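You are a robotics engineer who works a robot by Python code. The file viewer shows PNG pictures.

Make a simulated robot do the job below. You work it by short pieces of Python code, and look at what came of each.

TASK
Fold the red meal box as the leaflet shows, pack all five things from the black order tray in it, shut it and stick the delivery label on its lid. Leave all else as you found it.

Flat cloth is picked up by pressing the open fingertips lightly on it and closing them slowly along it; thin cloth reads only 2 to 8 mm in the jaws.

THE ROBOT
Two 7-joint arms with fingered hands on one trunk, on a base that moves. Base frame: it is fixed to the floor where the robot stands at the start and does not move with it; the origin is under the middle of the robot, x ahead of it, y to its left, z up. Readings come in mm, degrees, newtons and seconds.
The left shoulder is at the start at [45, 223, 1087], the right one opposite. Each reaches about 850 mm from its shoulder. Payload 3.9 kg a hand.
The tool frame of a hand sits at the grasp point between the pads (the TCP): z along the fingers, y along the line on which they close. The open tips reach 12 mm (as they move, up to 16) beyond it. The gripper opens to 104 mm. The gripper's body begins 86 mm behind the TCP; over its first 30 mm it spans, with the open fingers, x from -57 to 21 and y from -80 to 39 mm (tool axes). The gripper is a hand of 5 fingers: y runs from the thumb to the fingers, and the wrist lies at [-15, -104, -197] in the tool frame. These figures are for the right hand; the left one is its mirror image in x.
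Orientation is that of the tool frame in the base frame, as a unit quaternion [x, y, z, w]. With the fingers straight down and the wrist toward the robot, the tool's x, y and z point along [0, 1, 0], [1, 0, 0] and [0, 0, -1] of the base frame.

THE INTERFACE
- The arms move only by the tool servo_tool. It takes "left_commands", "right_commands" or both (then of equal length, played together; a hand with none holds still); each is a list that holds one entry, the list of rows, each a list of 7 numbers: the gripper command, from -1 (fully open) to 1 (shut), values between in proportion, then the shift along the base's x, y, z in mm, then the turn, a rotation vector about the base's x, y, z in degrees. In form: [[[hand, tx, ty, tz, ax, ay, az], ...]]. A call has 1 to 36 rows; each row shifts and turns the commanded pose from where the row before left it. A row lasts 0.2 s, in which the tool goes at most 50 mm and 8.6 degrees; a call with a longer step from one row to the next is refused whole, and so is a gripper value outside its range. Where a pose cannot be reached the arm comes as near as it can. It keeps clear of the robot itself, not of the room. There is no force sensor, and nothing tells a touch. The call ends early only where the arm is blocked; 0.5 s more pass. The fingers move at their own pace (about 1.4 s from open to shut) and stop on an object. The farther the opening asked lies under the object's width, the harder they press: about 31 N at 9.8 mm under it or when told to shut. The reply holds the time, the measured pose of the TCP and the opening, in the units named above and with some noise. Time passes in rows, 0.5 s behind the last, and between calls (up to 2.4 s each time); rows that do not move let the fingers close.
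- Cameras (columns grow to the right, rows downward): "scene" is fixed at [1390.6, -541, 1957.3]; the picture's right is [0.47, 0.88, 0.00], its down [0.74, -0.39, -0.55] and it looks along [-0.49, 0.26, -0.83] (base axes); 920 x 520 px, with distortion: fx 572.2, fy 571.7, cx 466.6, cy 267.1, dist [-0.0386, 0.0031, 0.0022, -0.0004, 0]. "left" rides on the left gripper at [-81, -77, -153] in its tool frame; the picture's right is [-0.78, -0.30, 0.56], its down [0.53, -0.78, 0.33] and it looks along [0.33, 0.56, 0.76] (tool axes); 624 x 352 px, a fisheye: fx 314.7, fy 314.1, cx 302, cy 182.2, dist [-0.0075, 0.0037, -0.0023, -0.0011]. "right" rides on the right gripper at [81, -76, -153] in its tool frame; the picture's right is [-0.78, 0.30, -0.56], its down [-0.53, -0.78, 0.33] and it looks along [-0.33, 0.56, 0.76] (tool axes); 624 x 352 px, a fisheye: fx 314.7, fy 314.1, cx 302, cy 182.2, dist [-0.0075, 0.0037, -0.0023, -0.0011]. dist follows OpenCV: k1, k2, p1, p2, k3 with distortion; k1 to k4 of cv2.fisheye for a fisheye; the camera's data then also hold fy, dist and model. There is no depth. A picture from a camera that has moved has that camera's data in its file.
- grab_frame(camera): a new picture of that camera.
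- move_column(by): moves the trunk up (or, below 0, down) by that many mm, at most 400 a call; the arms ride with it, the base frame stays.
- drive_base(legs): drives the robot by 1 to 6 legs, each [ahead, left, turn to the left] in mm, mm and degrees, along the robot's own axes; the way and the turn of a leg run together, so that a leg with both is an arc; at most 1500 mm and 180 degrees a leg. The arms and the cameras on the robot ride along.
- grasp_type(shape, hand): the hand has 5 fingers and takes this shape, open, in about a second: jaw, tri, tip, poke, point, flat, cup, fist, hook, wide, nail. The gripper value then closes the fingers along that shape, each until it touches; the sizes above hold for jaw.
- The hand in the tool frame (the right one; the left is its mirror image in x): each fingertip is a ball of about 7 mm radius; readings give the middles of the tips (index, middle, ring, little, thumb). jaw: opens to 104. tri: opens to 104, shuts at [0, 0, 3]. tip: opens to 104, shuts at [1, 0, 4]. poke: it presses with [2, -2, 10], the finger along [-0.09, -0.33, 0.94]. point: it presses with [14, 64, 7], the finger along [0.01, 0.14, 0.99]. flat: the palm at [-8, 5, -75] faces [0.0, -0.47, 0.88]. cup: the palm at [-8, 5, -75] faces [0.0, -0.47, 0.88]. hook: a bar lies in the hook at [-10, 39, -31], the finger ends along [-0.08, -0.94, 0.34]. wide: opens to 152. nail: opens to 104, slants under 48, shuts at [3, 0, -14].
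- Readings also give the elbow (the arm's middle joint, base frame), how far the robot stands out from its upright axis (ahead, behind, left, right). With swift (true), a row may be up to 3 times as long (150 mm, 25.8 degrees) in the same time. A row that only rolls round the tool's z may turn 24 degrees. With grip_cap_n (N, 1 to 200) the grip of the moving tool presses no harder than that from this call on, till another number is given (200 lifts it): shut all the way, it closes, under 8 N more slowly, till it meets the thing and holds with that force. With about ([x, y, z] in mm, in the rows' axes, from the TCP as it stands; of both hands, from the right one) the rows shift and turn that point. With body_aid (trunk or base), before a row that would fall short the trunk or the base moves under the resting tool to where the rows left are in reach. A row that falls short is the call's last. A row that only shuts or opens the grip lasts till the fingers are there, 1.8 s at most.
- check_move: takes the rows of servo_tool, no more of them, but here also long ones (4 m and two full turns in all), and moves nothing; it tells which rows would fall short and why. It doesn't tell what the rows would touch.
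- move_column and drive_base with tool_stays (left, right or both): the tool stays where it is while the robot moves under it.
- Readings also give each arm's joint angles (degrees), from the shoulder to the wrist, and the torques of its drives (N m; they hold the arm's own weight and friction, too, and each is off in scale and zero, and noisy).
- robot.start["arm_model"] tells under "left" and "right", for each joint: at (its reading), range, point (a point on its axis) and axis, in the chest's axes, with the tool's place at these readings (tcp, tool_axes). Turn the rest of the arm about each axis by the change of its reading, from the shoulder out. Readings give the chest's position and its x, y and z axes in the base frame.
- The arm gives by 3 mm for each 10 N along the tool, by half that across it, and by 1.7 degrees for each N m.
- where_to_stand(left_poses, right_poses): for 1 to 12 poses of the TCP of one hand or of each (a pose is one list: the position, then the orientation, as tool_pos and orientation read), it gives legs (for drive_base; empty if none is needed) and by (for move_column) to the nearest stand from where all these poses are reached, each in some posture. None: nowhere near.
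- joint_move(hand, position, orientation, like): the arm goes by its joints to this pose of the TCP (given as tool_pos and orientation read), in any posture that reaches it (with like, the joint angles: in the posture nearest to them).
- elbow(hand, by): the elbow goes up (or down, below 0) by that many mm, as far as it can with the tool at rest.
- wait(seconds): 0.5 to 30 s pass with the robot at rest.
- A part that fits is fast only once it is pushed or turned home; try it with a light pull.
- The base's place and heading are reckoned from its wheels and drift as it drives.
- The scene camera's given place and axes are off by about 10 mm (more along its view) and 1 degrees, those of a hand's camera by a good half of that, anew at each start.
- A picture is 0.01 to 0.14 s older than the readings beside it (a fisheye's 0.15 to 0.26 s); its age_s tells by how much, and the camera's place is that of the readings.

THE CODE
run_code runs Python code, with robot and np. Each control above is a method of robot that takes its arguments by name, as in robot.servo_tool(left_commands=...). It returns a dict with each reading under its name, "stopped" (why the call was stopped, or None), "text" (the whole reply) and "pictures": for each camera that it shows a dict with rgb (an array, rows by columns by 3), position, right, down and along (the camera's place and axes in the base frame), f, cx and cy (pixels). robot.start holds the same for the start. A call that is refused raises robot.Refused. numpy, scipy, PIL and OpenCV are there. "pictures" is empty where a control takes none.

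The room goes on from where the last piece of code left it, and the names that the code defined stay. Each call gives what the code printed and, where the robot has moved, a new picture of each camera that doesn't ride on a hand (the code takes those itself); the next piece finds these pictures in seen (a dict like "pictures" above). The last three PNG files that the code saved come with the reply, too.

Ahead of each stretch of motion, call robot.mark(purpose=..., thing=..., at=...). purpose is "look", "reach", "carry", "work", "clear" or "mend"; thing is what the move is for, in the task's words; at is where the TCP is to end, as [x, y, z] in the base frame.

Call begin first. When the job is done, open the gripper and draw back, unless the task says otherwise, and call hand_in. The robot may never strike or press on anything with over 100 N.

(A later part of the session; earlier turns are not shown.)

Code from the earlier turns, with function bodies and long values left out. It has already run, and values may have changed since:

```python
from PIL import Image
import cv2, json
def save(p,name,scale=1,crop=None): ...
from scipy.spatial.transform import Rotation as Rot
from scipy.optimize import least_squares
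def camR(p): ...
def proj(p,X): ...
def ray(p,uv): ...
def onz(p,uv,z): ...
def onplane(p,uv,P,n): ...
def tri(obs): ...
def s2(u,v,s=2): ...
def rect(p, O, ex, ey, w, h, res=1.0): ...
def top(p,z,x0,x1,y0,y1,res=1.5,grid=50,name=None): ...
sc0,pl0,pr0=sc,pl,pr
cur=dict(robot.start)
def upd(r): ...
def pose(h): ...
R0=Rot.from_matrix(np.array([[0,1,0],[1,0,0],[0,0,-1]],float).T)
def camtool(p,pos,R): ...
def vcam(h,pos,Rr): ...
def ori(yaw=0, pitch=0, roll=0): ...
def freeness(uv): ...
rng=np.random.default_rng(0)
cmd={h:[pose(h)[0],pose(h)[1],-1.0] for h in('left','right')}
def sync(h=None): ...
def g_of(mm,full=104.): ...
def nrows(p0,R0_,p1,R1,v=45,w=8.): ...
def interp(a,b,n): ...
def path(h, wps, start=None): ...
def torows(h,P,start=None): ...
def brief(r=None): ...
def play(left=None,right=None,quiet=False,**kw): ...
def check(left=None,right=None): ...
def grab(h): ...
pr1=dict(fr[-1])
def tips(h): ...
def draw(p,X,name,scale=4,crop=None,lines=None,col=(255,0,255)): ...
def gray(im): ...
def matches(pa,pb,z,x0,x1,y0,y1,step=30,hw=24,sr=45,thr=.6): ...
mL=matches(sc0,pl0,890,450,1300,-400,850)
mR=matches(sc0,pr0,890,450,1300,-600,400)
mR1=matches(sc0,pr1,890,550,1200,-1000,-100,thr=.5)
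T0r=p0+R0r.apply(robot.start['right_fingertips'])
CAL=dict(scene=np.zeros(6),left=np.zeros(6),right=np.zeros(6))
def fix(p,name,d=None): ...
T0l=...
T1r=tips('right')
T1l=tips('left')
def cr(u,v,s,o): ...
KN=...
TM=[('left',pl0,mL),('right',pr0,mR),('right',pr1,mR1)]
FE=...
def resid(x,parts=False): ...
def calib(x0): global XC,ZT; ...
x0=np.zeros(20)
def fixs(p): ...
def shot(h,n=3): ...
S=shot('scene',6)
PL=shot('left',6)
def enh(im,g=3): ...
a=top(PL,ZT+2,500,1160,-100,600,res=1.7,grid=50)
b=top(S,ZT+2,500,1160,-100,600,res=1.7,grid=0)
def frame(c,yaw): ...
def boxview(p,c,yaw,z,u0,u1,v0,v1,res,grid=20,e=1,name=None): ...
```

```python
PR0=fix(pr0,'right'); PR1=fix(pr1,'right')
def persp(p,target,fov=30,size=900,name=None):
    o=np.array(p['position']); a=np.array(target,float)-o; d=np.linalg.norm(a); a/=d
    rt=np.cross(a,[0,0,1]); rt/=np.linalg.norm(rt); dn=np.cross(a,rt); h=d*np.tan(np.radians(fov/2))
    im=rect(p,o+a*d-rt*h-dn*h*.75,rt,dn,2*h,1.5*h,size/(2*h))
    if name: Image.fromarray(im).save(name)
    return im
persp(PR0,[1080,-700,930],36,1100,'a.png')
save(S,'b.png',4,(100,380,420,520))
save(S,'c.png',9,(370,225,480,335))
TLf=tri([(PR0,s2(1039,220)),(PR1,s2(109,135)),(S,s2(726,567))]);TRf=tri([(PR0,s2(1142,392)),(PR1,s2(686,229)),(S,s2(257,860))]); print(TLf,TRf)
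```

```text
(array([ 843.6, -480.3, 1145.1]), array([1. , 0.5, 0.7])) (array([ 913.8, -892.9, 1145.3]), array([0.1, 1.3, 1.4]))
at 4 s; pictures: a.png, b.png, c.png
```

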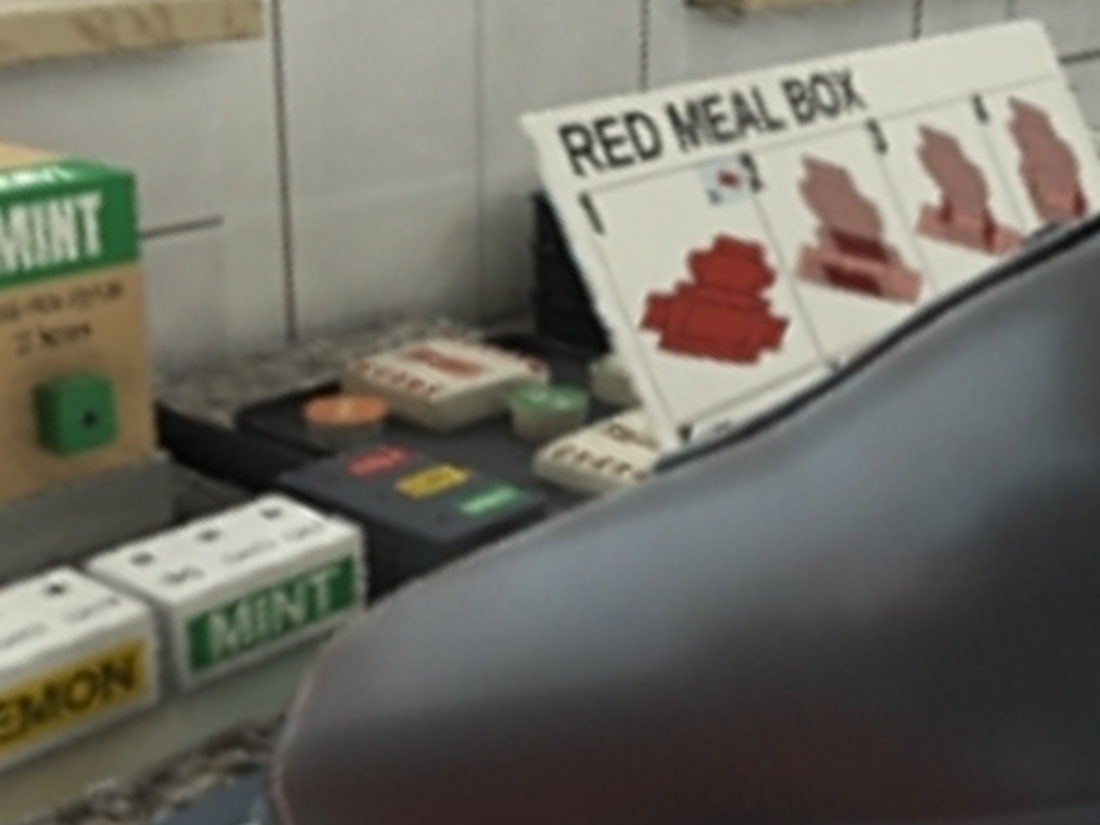

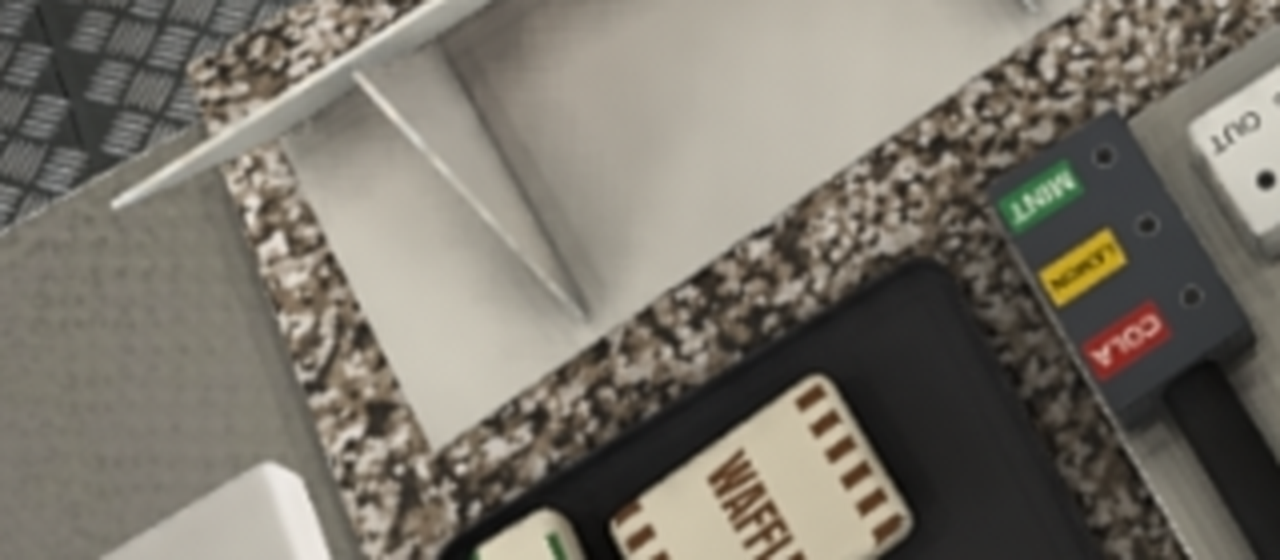

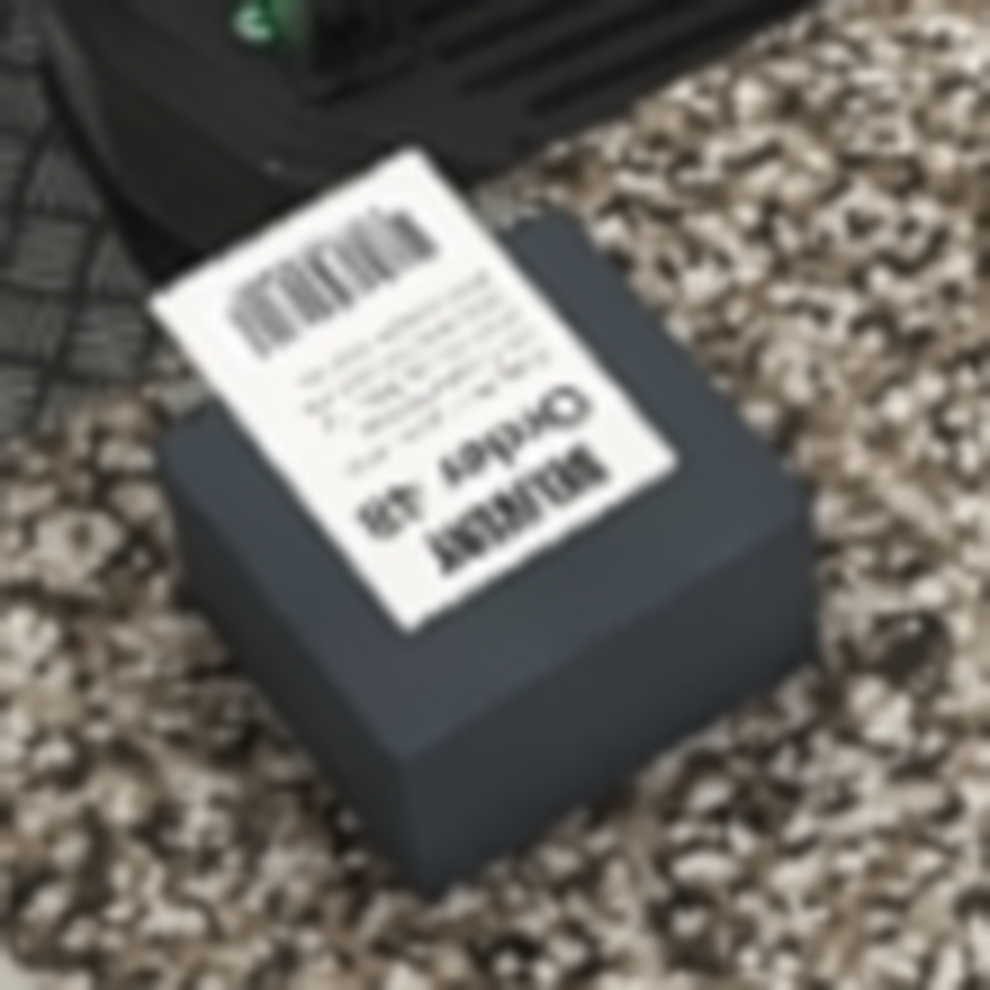

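```python
AM=robot.start['arm_model']
def chest(c=None):
    c=c or cur; M=np.array(c['chest axes'],float).T; U,_,Vt=np.linalg.svd(M); return np.array(c['chest position'],float),U@Vt
def rodr(a,t):
    K=np.array([[0,-a[2],a[1]],[a[2],0,-a[0]],[-a[1],a[0],0]]); return np.eye(3)+np.sin(t)*K+(1-np.cos(t))*K@K
AX={h:[np.array(a)/np.linalg.norm(a) for a in AM[h]['axis']] for h in('left','right')}
PT={h:np.array(AM[h]['point']) for h in('left','right')}
def fk(h,q,ch=None):
    cp,cR=ch or chest(); Rm=cR.copy(); t=cp.copy(); pts=[]; axs=[]
    for i in range(7):
        pts.append(Rm@PT[h][i]+t); axs.append(Rm@AX[h][i])
        r=rodr(AX[h][i],np.radians(q[i]-AM[h]['at'][i])); t=t+Rm@(PT[h][i]-r@PT[h][i]); Rm=Rm@r
    return Rm@np.array(AM[h]['tcp'])+t,Rm@np.array(AM[h]['tool_axes']).T,np.array(pts),np.array(axs)
def ik(h,p,Rr,q0,ch=None,it=60):
    rg=np.array(AM[h]['range']); q=np.clip(np.array(q0,float),rg[:,0]+1,rg[:,1]-1); Rt=Rr.as_matrix(); mid=rg.mean(1); half=(rg[:,1]-rg[:,0])/2
    for k in range(it):
        x,M,pts,axs=fk(h,q,ch); e=np.r_[p-x,200*Rot.from_matrix(Rt@M.T).as_rotvec()]
        J=np.r_[np.cross(axs,x-pts).T,200*axs.T]
        Jp=J.T@np.linalg.inv(J@J.T+100*np.eye(6)); n=-((q-mid)/half)**7*.15
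        dq=Jp@e+(np.eye(7)-Jp@J)@n*(k<it-15)
        dq*=min(1,.3/max(np.abs(dq).max(),1e-9)); q=np.clip(q+np.degrees(dq),rg[:,0],rg[:,1])
        if np.linalg.norm(e)<.3 and np.abs(dq).max()<2e-3: break
    x,M,pts,_=fk(h,q,ch); e=np.r_[p-x,200*Rot.from_matrix(Rt@M.T).as_rotvec()]
    return q,np.linalg.norm(e),pts
print(fk('right',cur['right_joint angles'])[0],cur['right_tool_pos'],fk('right',cur['right_joint angles'])[2],cur['right_elbow'])
BOX=dict(c=np.array([700,245.,880]),yaw=2.8)
def B(u,v,w): 
    C,U,V=frame(BOX['c'],BOX['yaw']); return C+u*U+v*V+np.array([0,0,w])
def Bo(yaw=0,pitch=0,roll=0): return ori(yaw+BOX['yaw'],pitch,roll)
def toB(X):
    C,U,V=frame(BOX['c'],BOX['yaw']); d=np.array(X)-C; return np.stack([d@U,d@V,d[...,2]],-1)
def vch(x,y,hd,dz):
    cp,cR=chest(robot.start); Rz=Rot.from_euler('z',hd,degrees=True).as_matrix()
    return Rz@(cp-[-1.8,-3.4,0])+[x,y,dz],Rz@cR
tests=[('right',B(-150,-50,0),Bo(0,65)),('right',B(-150,-50,0),Bo(0,85)),('right',B(-86,-50,65),Bo(0,0)),('right',B(-60,-50,60),Bo(0,-20)),('left',B(-20,70,10),Bo(0,0)),('left',B(125,70,10),Bo(0,0)),('left',B(130,150,20),Bo(-90,50)),('left',B(-70,190,-10),Bo(0,70)),('right',B(-86,-50,190),Bo(0,0))]
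for d in(560,620):
  for dz in(0,150):
    c=B(-d,0,0); ch=vch(c[0],c[1],2.8,dz); print(d,dz)
    for h,p,Rr in tests:
        q,e,pts=ik(h,p,Rr,robot.start[h+'_joint angles'],ch); print('  ',h,round(e,1),q.round(),toB(pts[3]).round())
```

```text
[ 659.3 -647.  1083.6] [661.5, -648.2, 1080.0] [[  44.2 -154.7 1089.1]
 [  44.2 -224.2 1089.1]
 [  77.5 -315.  1071. ]
 [ 172.3 -522.2 1038.4]
 [ 260.6 -557.1 1065.6]
 [ 449.6 -591.8 1138.6]
 [ 500.2 -612.2 1131.6]] [171.9, -521.0, 1037.4]
560 0
   right 0.0 [ 29.  29. -79. 130. -73. -84.  77.] [-400. -362.  -66.]
   right 0.0 [ 28.  29. -82. 116. -97. -84.  94.] [-405. -363.  -67.]
   right 0.0 [106.  30. -90. 117.  63. -89.  88.] [-224. -366.  256.]
   right 0.0 [106.  25. -89.  95.  83. -88.  70.] [-213. -341.  257.]
   left 0.0 [ 87.  29. -78. 105.  48. -88.  73.] [-221.  369.  162.]
   left 0.0 [ 82.  13. -62.  65.  40. -79.  44.] [-198.  282.  134.]
   left 49.8 [ 77.  16. -22.  19. 113. -95. -93.] [-210.  309.  114.]
   left 0.0 [ 25.  51. -62. 124. -72. -67. 103.] [-434.  469.    0.]
   right 0.0 [126.  29. -90. 109.  82. -89.  80.] [-253. -359.  351.]
560 150
   right 0.0 [ 21.  27. -81. 103. -86. -81. 103.] [-438. -351.   66.]
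   right 0.0 [  19.   21.  -79.   84. -108.  -89.  119.] [-442. -320.   53.]
   right 0.0 [ 74.  29. -83. 116.  33. -90.  82.] [-240. -363.  245.]
   right 0.0 [ 81.  25. -82.  95.  60. -86.  69.] [-219. -339.  275.]
   left 0.0 [ 59.  25. -68.  99.  24. -81.  65.] [-268.  350.  178.]
   left 0.0 [ 69.  10. -64.  57.  31. -63.  46.] [-221.  268.  214.]
   left 86.3 [  73.   12.  -26.    2.  114.  -95. -114.] [-212.  285.  241.]
   left 0.0 [ 18.  39. -63.  95. -93. -67. 126.] [-455.  419.   98.]
   right 0.0 [102.  30. -89. 118.  58. -89.  88.] [-221. -366.  382.]
620 0
   right 0.0 [ 38.  29. -78. 123. -64. -82.  82.] [-419. -363.  -45.]
   right 0.0 [ 35.  28. -79. 109. -91. -81.  99.] [-432. -357.  -56.]
   right 0.0 [100.  28. -84. 105.  59. -88.  76.] [-274. -354.  225.]
   right 0.0 [103.  20. -85.  79.  79. -89.  59.] [-260. -313.  240.]
   left 0.0 [ 84.  24. -72.  91.  46. -85.  62.] [-272.  342.  146.]
   left 0.0 [ 88.   2. -60.  37.  41. -68.  32.] [-248.  219.  166.]
   left 96.4 [  86.   12.  -23.    2.  111.  -95. -101.] [-254.  286.  161.]
   left 0.0 [ 28.  45. -55. 114. -69. -58. 104.] [-474.  445.  -16.]
   right 0.0 [119.  26. -86.  96.  77. -89.  70.] [-293. -343.  324.]
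620 150
   right 0.0 [ 28.  25. -80.  97. -80. -77. 106.] [-463. -342.   73.]
   right 0.0 [  26.   19.  -79.   77. -103.  -86.  123.] [-466. -306.   59.]
   right 0.0 [ 72.  26. -77. 103.  34. -85.  72.] [-297. -348.  236.]
   right 0.0 [ 80.  19. -77.  79.  59. -84.  58.] [-270. -309.  269.]
   left 0.0 [ 63.  21. -67.  84.  27. -75.  58.] [-309.  324.  189.]
   left 0.2 [ 79.  -5. -61.  18.  38. -48.  29.] [-263.  178.  264.]
   left 133.6 [  67.   14.  -24.   19.  114.  -88. -104.] [-288.  299.  213.]
   left 0.0 [ 22.  34. -59.  86. -94. -60. 129.] [-489.  395.   88.]
   right 0.0 [ 95.  28. -83. 105.  54. -88.  76.] [-274. -354.  352.]
at 4 s; pictures: none, as the robot has not moved
```

```python
tests=[('right',B(-140,-70,10),Bo(0,65)),('right',B(-140,-70,10),Bo(0,55)),('right',B(-86,-70,65),Bo(0,0)),('right',B(-50,-70,60),Bo(0,-10)),('left',B(10,90,10),Bo(-20,0)),('left',B(125,90,10),Bo(-20,0)),('left',B(200,110,110),Bo(0,10,-75)),('left',B(60,110,140),Bo(0,0,-80)),('left',B(-70,190,-10),Bo(0,70)),('right',B(-20,-70,190),Bo(0,-20))]
for d in(470,510):
  for dz in(70,150):
    c=B(-d,0,0); ch=vch(c[0],c[1],2.8,dz); print(d,dz)
    for h,p,Rr in tests:
        q,e,pts=ik(h,p,Rr,robot.start[h+'_joint angles'],ch); print('  ',h,round(e,1),q.round(),toB(pts[3]).round())
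TL=TLf[0];TR=TRf[0]; ex=(TR-TL)/np.linalg.norm(TR-TL)
print(tri([(PR0,s2(957,326)),(PR1,s2(100,415))]))
for lean in (15,20,25,30):
    nh=np.cross([0,0,1],ex); ey=-np.cos(np.radians(lean))*np.array([0,0,1])-np.sin(np.radians(lean))*nh
    print(lean,nh,proj(PR1,[TL+ey*200,TL+ey*100])*2)
```

```text
470 70
   right 0.0 [ 13.  34. -83. 128. -92. -84.  87.] [-392. -387.   -4.]
   right 0.0 [ 13.  33. -81. 134. -80. -85.  78.] [-391. -383.   -6.]
   right 0.0 [102.  33. -98. 137.  53. -93. 105.] [-138. -381.  297.]
   right 0.0 [ 97.  34. -91. 124.  62. -89.  90.] [-141. -387.  277.]
   left 0.0 [ 65.  38. -66. 118.  41. -80.  51.] [-191.  416.  143.]
   left 0.0 [ 67.  28. -59.  91.  43. -74.  33.] [-160.  364.  138.]
   left 0.0 [ 46.  25. -22.  80.  77. -39.  39.] [-219.  356.   56.]
   left 0.0 [ 29.  32. -12. 108.  83. -48.  47.] [-301.  397.   25.]
   left 0.0 [ 12.  51. -69. 121. -90. -76. 112.] [-398.  470.   59.]
   right 0.0 [118.  31. -92. 104.  94. -89.  74.] [-151. -369.  384.]
470 150
   right 0.0 [ 10.  32. -82. 112. -96. -85. 101.] [-405. -377.   69.]
   right 0.0 [ 11.  33. -83. 120. -84. -84.  93.] [-399. -384.   74.]
   right 0.0 [ 77.  34. -93. 134.  32. -97.  97.] [-157. -386.  262.]
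   right 0.0 [ 79.  34. -87. 121.  46. -90.  86.] [-154. -386.  270.]
   left 0.0 [ 52.  36. -64. 113.  30. -73.  47.] [-223.  406.  169.]
   left 0.0 [ 60.  27. -62.  86.  38. -64.  33.] [-177.  358.  185.]
   left 0.0 [ 43.  24. -26.  71.  92. -32.  20.] [-232.  351.  122.]
   left 0.0 [ 23.  32. -16. 100.  92. -40.  30.] [-326.  396.   93.]
   left 0.0 [ 11.  45. -71. 104. -97. -78. 123.] [-400.  443.  112.]
   right 0.0 [105.  32. -90. 109.  82. -88.  77.] [-137. -375.  400.]
510 70
   right 0.0 [ 19.  34. -82. 125. -85. -83.  88.] [-401. -386.    1.]
   right 0.0 [ 20.  33. -80. 132. -72. -84.  80.] [-395. -384.    1.]
   right 0.0 [ 96.  34. -92. 130.  51. -92.  95.] [-181. -388.  272.]
   right 0.0 [ 94.  33. -87. 116.  61. -88.  82.] [-178. -382.  263.]
   left 0.0 [ 65.  35. -63. 110.  41. -78.  45.] [-223.  399.  136.]
   left 0.0 [ 70.  24. -59.  80.  45. -70.  27.] [-185.  342.  147.]
   left 0.0 [ 53.  20. -22.  67.  82. -40.  30.] [-229.  333.   74.]
   left 0.0 [ 35.  29. -14.  98.  85. -49.  42.] [-309.  382.   33.]
   left 0.0 [ 17.  50. -68. 117. -86. -73. 112.] [-415.  464.   56.]
   right 0.0 [116.  28. -91.  95.  92. -90.  67.] [-181. -356.  374.]
510 150
   right 0.0 [ 16.  32. -82. 110. -90. -83. 102.] [-417. -374.   71.]
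   right 0.0 [ 17.  33. -82. 118. -78. -82.  94.] [-409. -382.   77.]
   right 0.0 [ 75.  34. -87. 127.  33. -94.  89.] [-202. -388.  251.]
   right 0.0 [ 77.  32. -83. 113.  47. -88.  79.] [-193. -379.  262.]
   left 0.0 [ 55.  33. -63. 104.  32. -70.  43.] [-248.  392.  173.]
   left 0.0 [ 64.  22. -61.  75.  41. -61.  27.] [-199.  335.  195.]
   left 0.0 [ 49.  18. -23.  57.  95. -36.  10.] [-238.  319.  137.]
   left 0.0 [ 30.  28. -17.  91.  94. -43.  26.] [-332.  377.   97.]
   left 0.0 [ 15.  43. -69. 100. -94. -74. 124.] [-421.  435.  107.]
   right 0.0 [103.  29. -88. 100.  80. -88.  70.] [-170. -363.  390.]
(array([ 778.4, -492.4, 1042.7]), array([0.7, 0.7]))
15 [ 1.   0.2 -0. ] [[115.  571. ]
 [ 93.7 360.7]]
20 [ 1.   0.2 -0. ] [[118.2 584.8]
 [ 94.  362.2]]
25 [ 1.   0.2 -0. ] [[121.3 596.8]
 [ 94.3 362. ]]
30 [ 1.   0.2 -0. ] [[124.1 606.7]
 [ 94.6 359.8]]
at 4 s; pictures: none, as the robot has not moved
```

```python
ey=np.array([778.4,-492.4,1042.7])-TL; ey-=ex*(ey@ex); ey/=np.linalg.norm(ey); LEX,LEY=ex,ey
pp=np.array([TL+ex*a+ey*b for a in(230,300,380) for b in(215,260,300)]+[TL+ex*a+ey*b for a in(330,400) for b in(40,120)])
home=[np.array([300,-310,1010.]),ori(10,55,0)]
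best=[]
for i in range(20000):
    t=rng.uniform(.1,.6); pos=cmd['right'][0]*(1-t)+home[0]*t+rng.uniform(-30,30,3); Rr=interp(cmd['right'],home+[-1],100)[int(t*100)][1]
    d=rng.normal(0,18,3); Rr=Rot.from_rotvec(np.radians(d))*Rr
    v=vcam('right',pos,Rr); uv=proj(v,pp)
    if freeness(uv).min()<5: continue
    ang=np.degrees((Rr*cmd['right'][1].inv()).magnitude()+(home[1]*Rr.inv()).magnitude())
    best.append((ang+t*30,t,pos,Rr,uv))
best.sort(key=lambda t:t[0]); print(np.degrees((home[1]*cmd['right'][1].inv()).magnitude()))
for b in best[:5]: print(b[0],b[1],b[2],(b[3]*R0.inv()).as_euler('yxz',degrees=True),b[4][[0,8,9]].tolist())
```

```text
40.68453289496701
61.93403153310412 0.3140945873998271 [ 517.2 -534.  1031. ] [-44.2  15.5 -31.1] [[272.9050625993191, 184.38839120097134], [325.1165209708408, 227.74312583304226], [300.3532966920222, 96.15417144869727]]
62.424067654905706 0.3026922803844163 [ 535.9 -572.  1030.6] [-55.2   8.9 -25.5] [[252.78341374362992, 225.00444898423908], [306.8691813691238, 279.5307911926677], [288.4802124068717, 139.60566503101566]]
62.46934039797043 0.2908972945415581 [ 525.4 -562.6 1074.8] [-54.3  16.8 -28.4] [[245.36812284967345, 242.3025930072212], [305.1803323062947, 280.93453279833426], [269.80099126342213, 148.80945642048886]]
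62.614630245453526 0.32070186115296584 [ 526.2 -569.9 1063.5] [-47.9   9.3 -28.2] [[246.67735088284692, 216.32924455902491], [300.07886654599935, 264.7847698688229], [286.5534145237932, 126.68693584158902]]
62.61689702620838 0.3197183278262937 [ 529.1 -569.3 1034.9] [-40.3  14.3 -30.3] [[267.7589583350801, 178.0218348460194], [324.21370821901513, 224.59537665551875], [303.960116203098, 84.31719215384716]]
at 4 s; pictures: none, as the robot has not moved
```

```python
robot.mark(purpose='clear',thing='leaflet',at=[520,-540,1035])
r=play(right=path('right',[dict(p=[520,-540,1035],R=ori(-30,44,14))]))
PR2=shot('right',4); save(PR2,'r.png',2)
Image.fromarray(rect(PR2,TL-ex*15-ey*15,ex,ey,450,345,3.2)).save('a.png')
```

```text
left [ 523.   183.7 1116.8] err [-0.8 -1.2  0.7] ang [ 0.2  0.  -0. ] open 103.7 jaw q [96.1, 33.0, -43.1, 99.7, 60.2, -115.4, 46.7]
right [ 518.9 -537.6 1037.6] err [-1.1  2.4  2.6] ang [-0.   0.3 -0.2] open 103.5 jaw q [43.0, 100.1, -38.6, 117.8, 12.8, -49.0, 104.1]
t 5.6 base [-1.8, -3.4, -0.1] trunk [-208.0, 183.0] chest [6.4, -1.8, 1090.5]
at 6 s; pictures: scene, r.png, a.png
```

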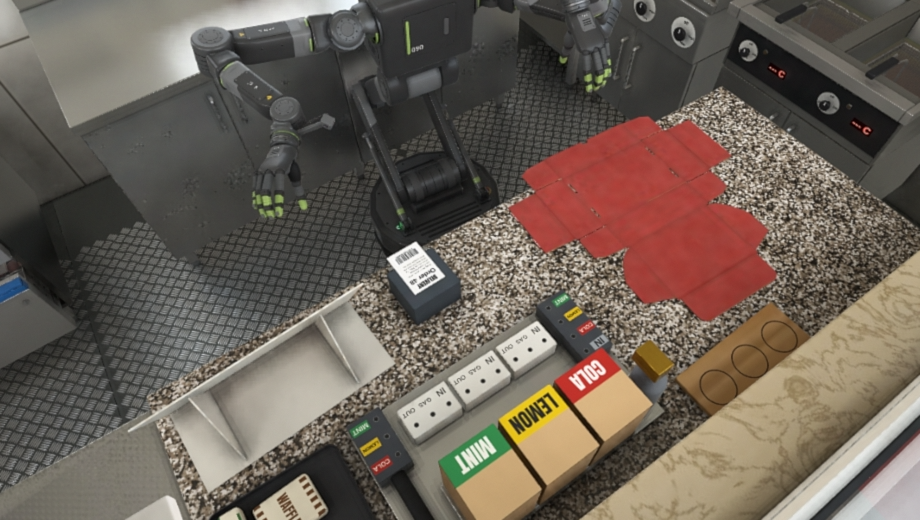

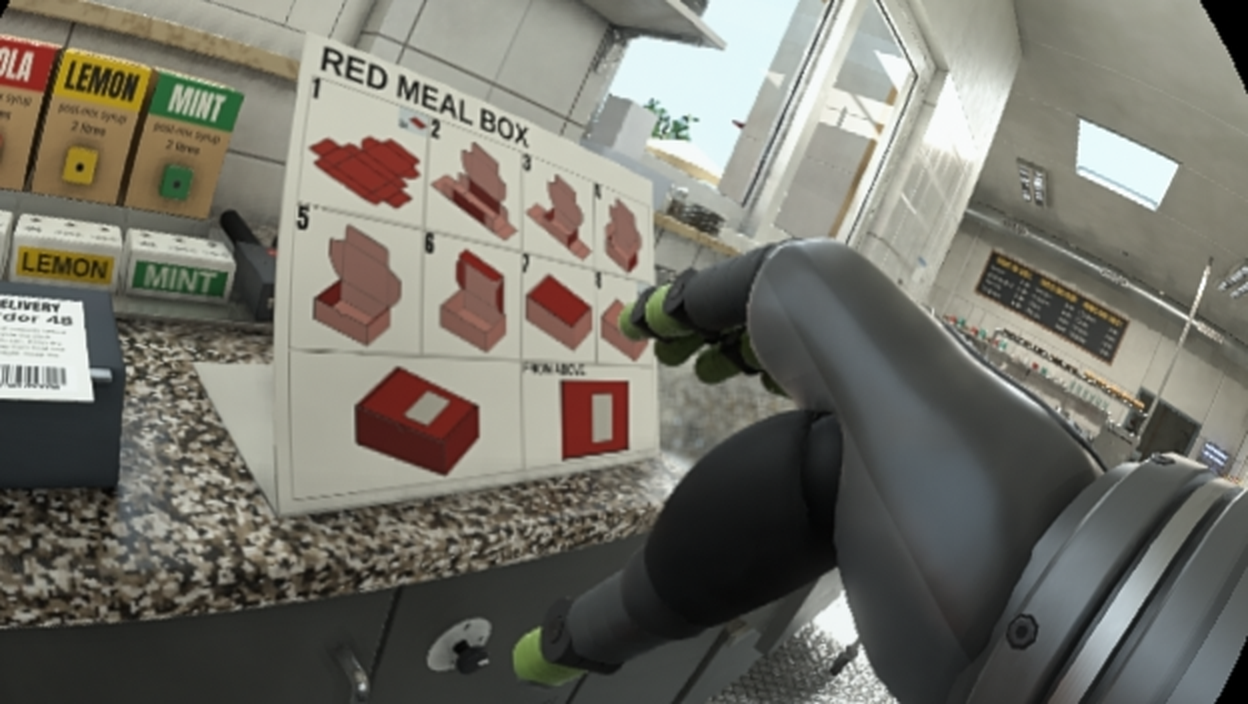

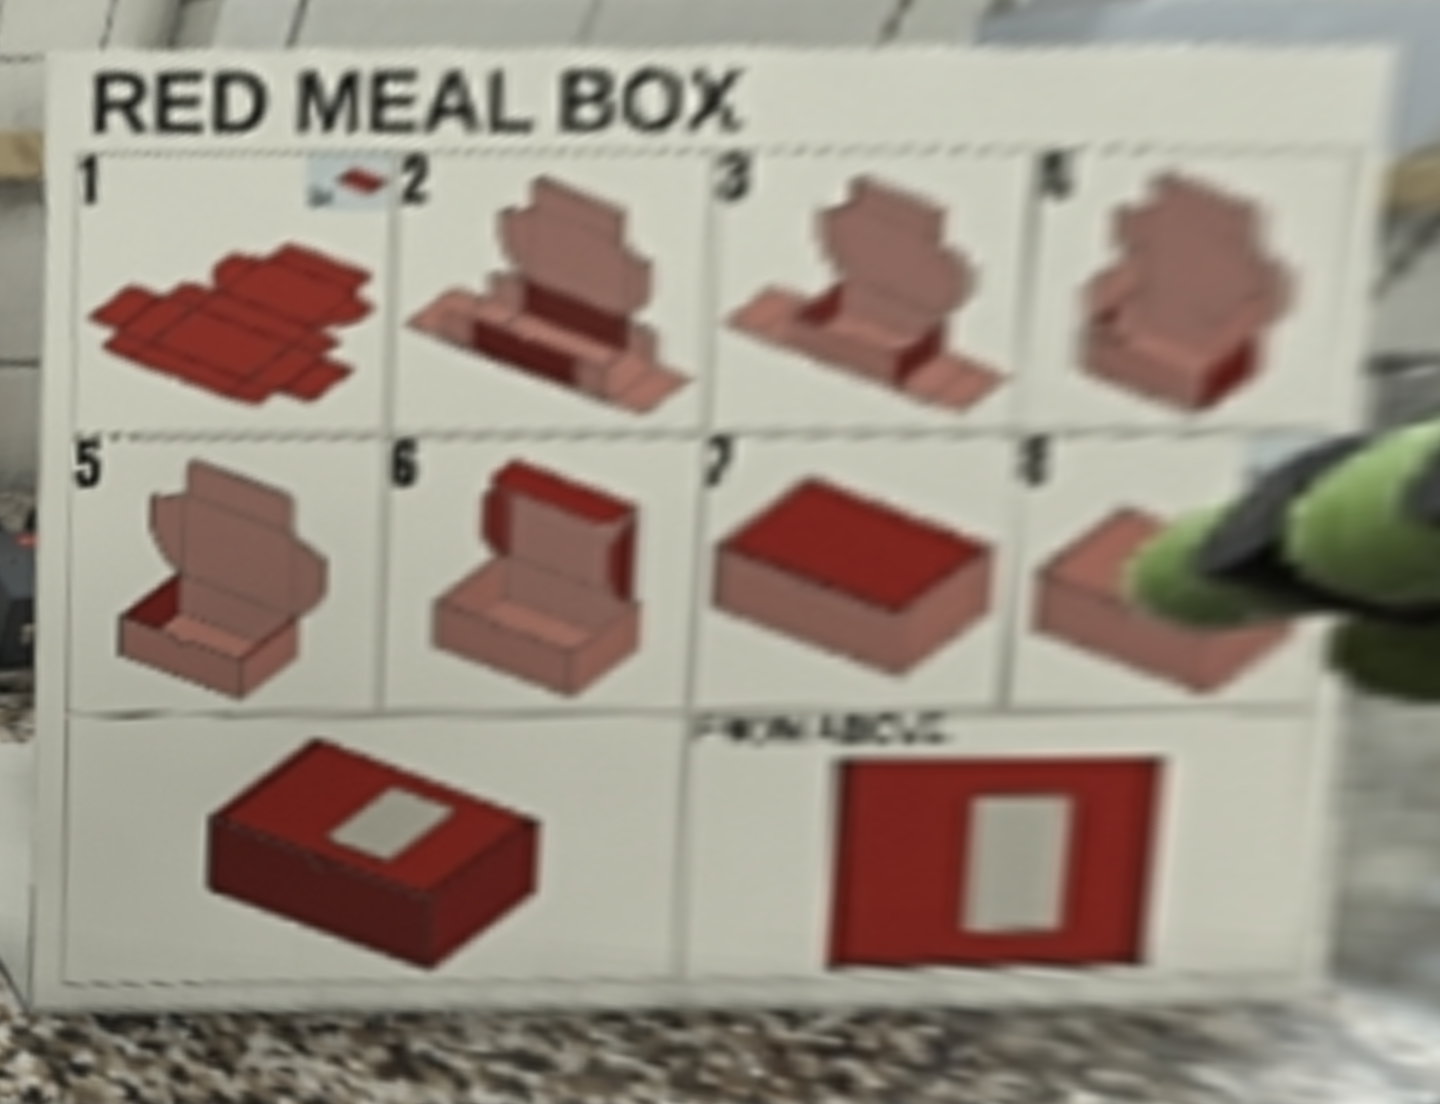

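```python
def drive_to(x,y,hd,**kw):
    x0,y0,h0=cur['robot x, y, heading']; d=np.array([x-x0,y-y0]); dt=hd-h0
    a=np.radians(h0+dt/2); k=1 if abs(dt)<1e-3 else np.radians(dt/2)/np.sin(np.radians(dt/2))
    leg=[float(k*(d[0]*np.cos(a)+d[1]*np.sin(a))),float(k*(-d[0]*np.sin(a)+d[1]*np.cos(a))),float(dt)]
    r=upd(robot.drive_base(legs=[leg],**kw)); print(leg,r['stopped']); sync(); return r
def column(by,**kw):
    r=upd(robot.move_column(by=by,**kw)); print(r['stopped']); sync(); return r
robot.mark(purpose='reach',thing='red meal box',at=[757,-294,1165])
column(130); brief(); print(cur['chest axes'],cur['stands out'])
```

```text
None
left [ 523.2  182.6 1244.4] err [0. 0. 0.] ang [0. 0. 0.] open 103.7 jaw q [85.7, 28.2, -38.5, 93.9, 51.7, -115.0, 39.9]
right [ 519.1 -539.1 1166.3] err [0. 0. 0.] ang [0. 0. 0.] open 103.5 jaw q [39.1, 90.9, -38.0, 112.1, 12.1, -50.0, 96.6]
t 7.8 base [-1.8, -3.4, -0.1] trunk [-338.0, 53.0] chest [-25.4, -1.3, 1223.9]
[[0.9999, 0.0, -0.0125], [0.0, 1.0, 0.0013], [0.0125, -0.0013, 0.9999]] [599.0, 342.0, 445.0, 615.0]
at 8 s; pictures: scene
```

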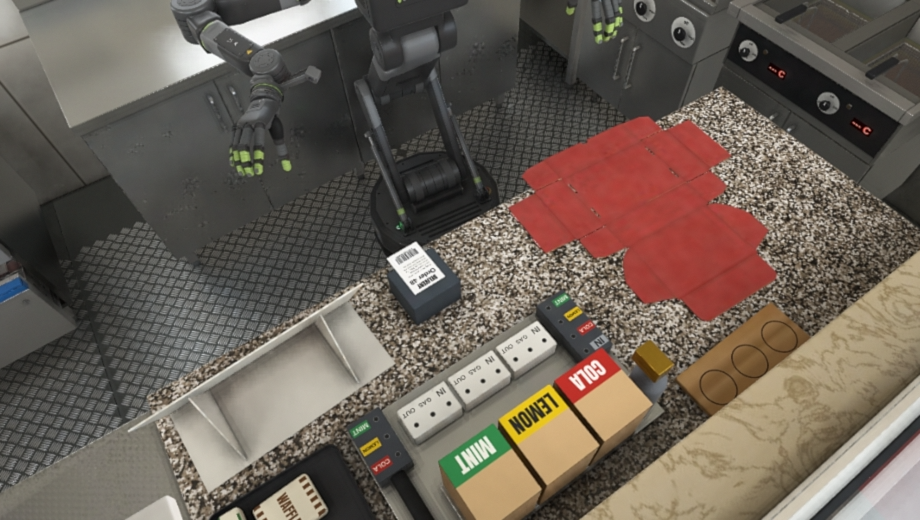

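```python
t=B(-465,0,0); drive_to(t[0],t[1],2.8); brief(); print(cur['stands out'])
PL1=shot('left',3); PR3=shot('right',3); save(PL1,'l.png',2); save(PR3,'r.png',2)
```

```text
[242.63224414788957, 220.05367076483833, 2.9] None
left [ 754.2  438.5 1246.3] err [0. 0. 0.] ang [0. 0. 0.] open 103.7 jaw q [85.8, 28.2, -38.5, 93.9, 51.7, -115.0, 39.9]
right [ 785.9 -283.1 1165.6] err [0. 0. 0.] ang [0. 0. 0.] open 103.5 jaw q [39.2, 90.9, -38.0, 112.1, 12.4, -50.0, 96.4]
t 10.7 base [243.6, 230.8, 2.7] trunk [-339.0, 53.0] chest [215.1, 228.0, 1224.2]
[599.0, 343.0, 444.0, 615.0]
at 11 s; pictures: scene, l.png, r.png
```

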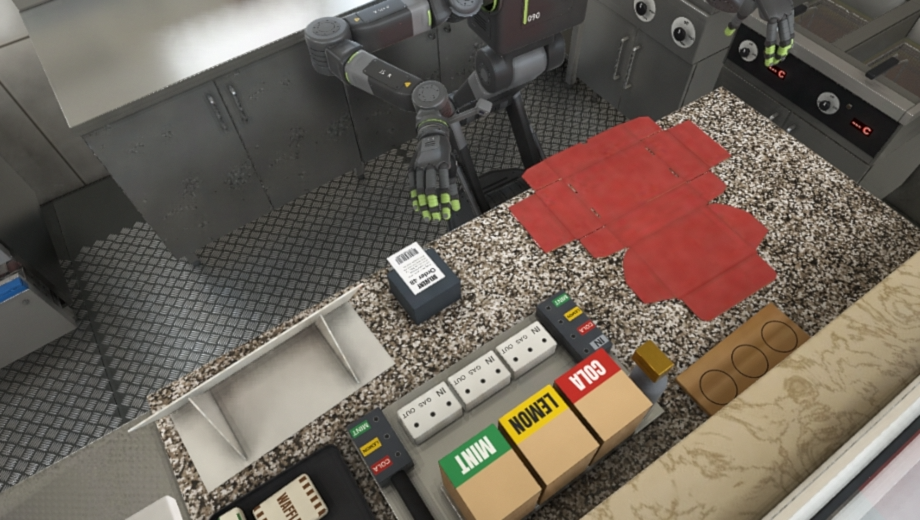

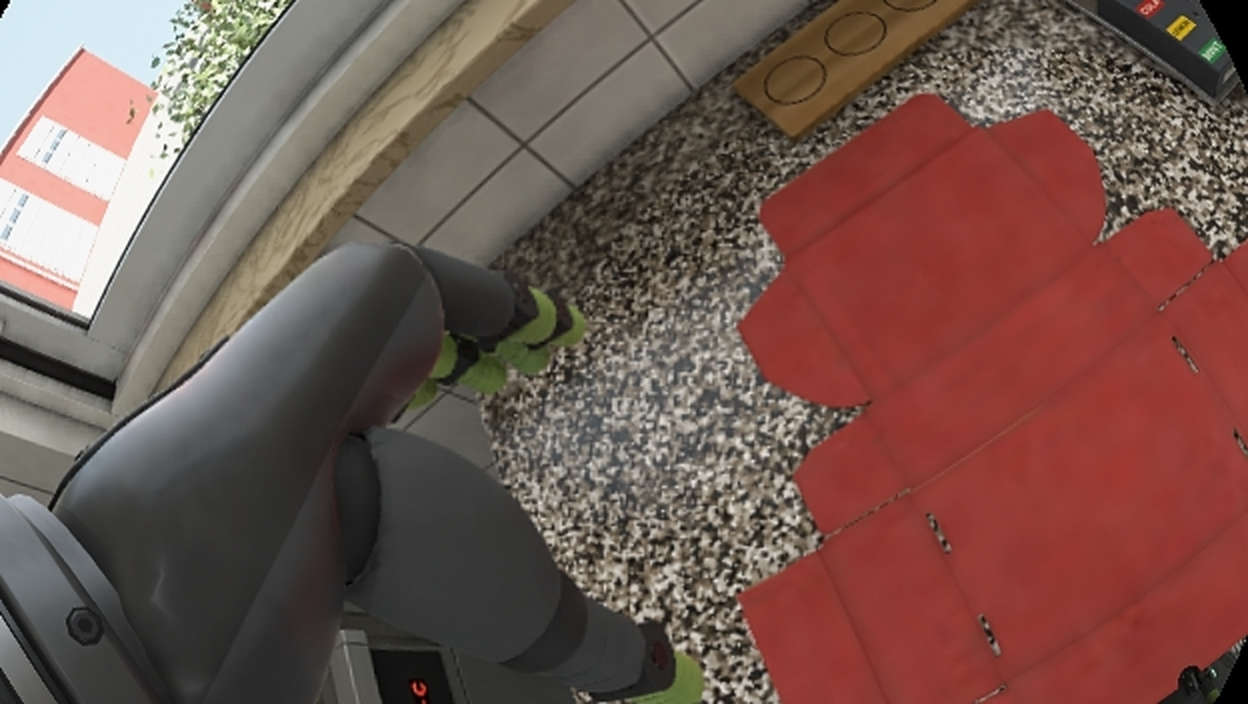

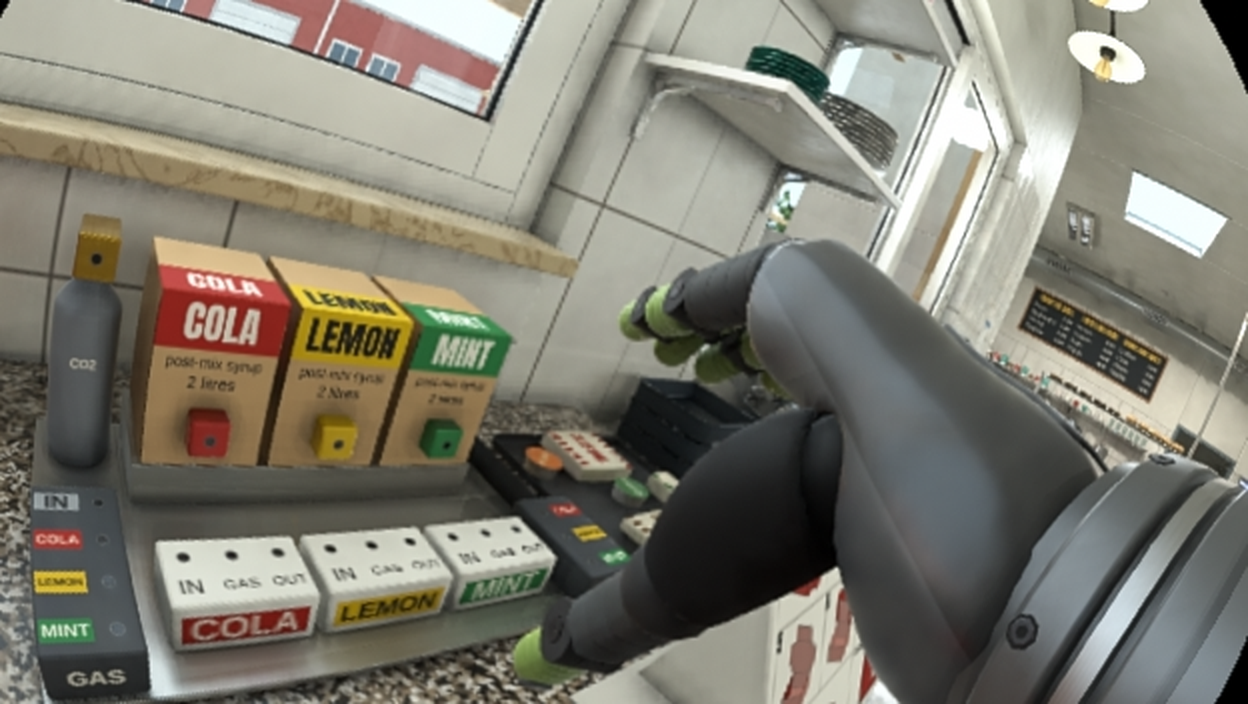

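```python
S0=S
def xf(p,d):
    # camera given in odometry frame -> world (start) frame; d=(dx,dy,dyaw) about point (700,0)
    Rz=Rot.from_euler('z',d[2],degrees=True); c=np.array([700,0,0.]); q=dict(p)
    q['position']=Rz.apply(np.array(p['position'])-c)+c+[d[0],d[1],0]
    for k in('right','down','along'): q[k]=Rz.apply(p[k])
    return q
def xfi(p,d):
    Rz=Rot.from_euler('z',-d[2],degrees=True); c=np.array([700,0,0.]); q=dict(p)
    q['position']=Rz.apply(np.array(p['position'])-c-[d[0],d[1],0])+c
    for k in('right','down','along'): q[k]=Rz.apply(p[k])
    return q
DRIFT=np.zeros(3)
def W2O(X): 
    c=np.array([700,0,0.]); return Rot.from_euler('z',-DRIFT[2],degrees=True).apply(np.array(X,float)-c-[DRIFT[0],DRIFT[1],0])+c
def O2W(X): 
    c=np.array([700,0,0.]); return Rot.from_euler('z',DRIFT[2],degrees=True).apply(np.array(X,float)-c)+c+[DRIFT[0],DRIFT[1],0]
def mt(p,box=(500,1300,-1000,800),**kw):
    m=matches(S0,xf(p,DRIFT),ZT,*box,**kw)
    if len(m)>4:
        d=np.array([t[3] for t in m]); md=np.median(d,0); m=[t for t in m if np.linalg.norm(t[3]-md)<8]
    return m
VIEWS=[('left',pl0,mL,0),('right',pr0,mR,0),('right',pr1,mR1,0)]
for n,p,st in(('right',PR2,0),('left',PL1,1),('right',PR3,1)):
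    m=mt(p,sr=25,thr=.65); print(n,len(m),np.median([t[3] for t in m],0) if m else None)
    if len(m)>3: VIEWS.append((n,p['raw'],m,st))
def resid2(x,parts=False):
    D=dict(scene=x[:6],left=x[6:12],right=x[12:18]); z=x[18]; s=fix(sc0,'scene',D['scene']); s['f']*=1+x[19]/100; s['fy']*=1+x[19]/100
    dr=np.r_[np.zeros(3),x[20:]].reshape(-1,3); out=[]
    out.append(np.concatenate([(proj(s if n=='scene' else fix(p,n,D[n]),X)[0]-uv)/(1. if n=='scene' else 2.) for n,p,X,uv in KN]))
    for n,p,m,st in VIEWS:
        X=onz(xf(fix(p,n,D[n]),dr[st]),[t[1] for t in m],z); out.append(((proj(s,X)-np.array([t[0] for t in m]))/(0.4*np.sqrt(max(1,len(m)/12)))).ravel())
    e=[]
    for F in FE:
        ob=[(s if n=='scene' else fix(p,n,D[n]),uv) for n,p,uv in F]; X,_=tri(ob); e+=[(proj(p,X)[0]-uv) for p,uv in ob]
    out.append(np.concatenate(e))
    out.append(np.r_[x[:6]/[10,10,15,1,1,1],x[6:12]/[5,5,5,.6,.6,.6],x[12:18]/[5,5,5,.6,.6,.6],x[19]/.5,x[20:]/30])
    return out if parts else np.concatenate(out)
def calib2(x0):
    global ZT,XC,DRIFT,S0
    r=least_squares(resid2,x0,loss='soft_l1'); XC=r.x
    CAL.update(scene=r.x[:6],left=r.x[6:12],right=r.x[12:18]); ZT=r.x[18]; DRIFT=r.x[-3:]
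    S0=fixs(S0['raw'])|{'raw':S0['raw']}
    with np.printoptions(precision=2):
        print(r.x); print([round(float(np.median(np.abs(p))),2) for p in resid2(r.x,True)])
calib2(np.r_[XC,0,0,0])
def shot(h,n=3):
    fr=[grab(h) for i in range(n)]
    q=dict(fr[-1]); q['rgb']=np.mean([f['rgb'] for f in fr],0); 
    for k in('position','right','down','along'): q[k]=np.mean([f[k] for f in fr],0)
    if h=='scene':
        for k in('position','right','down','along'): q[k]=sc0[k]
    o=xfi(fixs(q),DRIFT) if h=='scene' else fix(q,h); o['raw']=q; return o
print(grab('scene')['position'])
BOX['c']=W2O([700,245,ZT]); BOX['yaw']=2.8-DRIFT[2]; print(BOX)
PL1=fix(PL1['raw'],'left')|{'raw':PL1['raw']}
boxview(PL1,BOX['c'],BOX['yaw'],ZT+1.5,-180,440,-320,320,2,e=2,name='b.png');
```

```text
right 30 [2.2 1.1 0. ]
left 258 [-1.   1.3  0. ]
right 3 [0.3 0.3 0. ]
[ -3.83  -4.21 -19.63   0.13   1.15  -0.47   0.33  -0.53   8.31   0.53  -0.18  -0.57   0.53   1.12  -0.67   0.44   0.14  -0.56 878.95  -0.54  -0.03   3.
   0.02]
[0.44, 0.05, 0.09, 0.43, 0.52, 0.02, 0.32, 0.34]
[1390.6 -541.  1957.3]
{'c': array([700.1, 242. , 879. ]), 'yaw': np.float64(2.780055396060551)}
at 11 s; pictures: b.png
```

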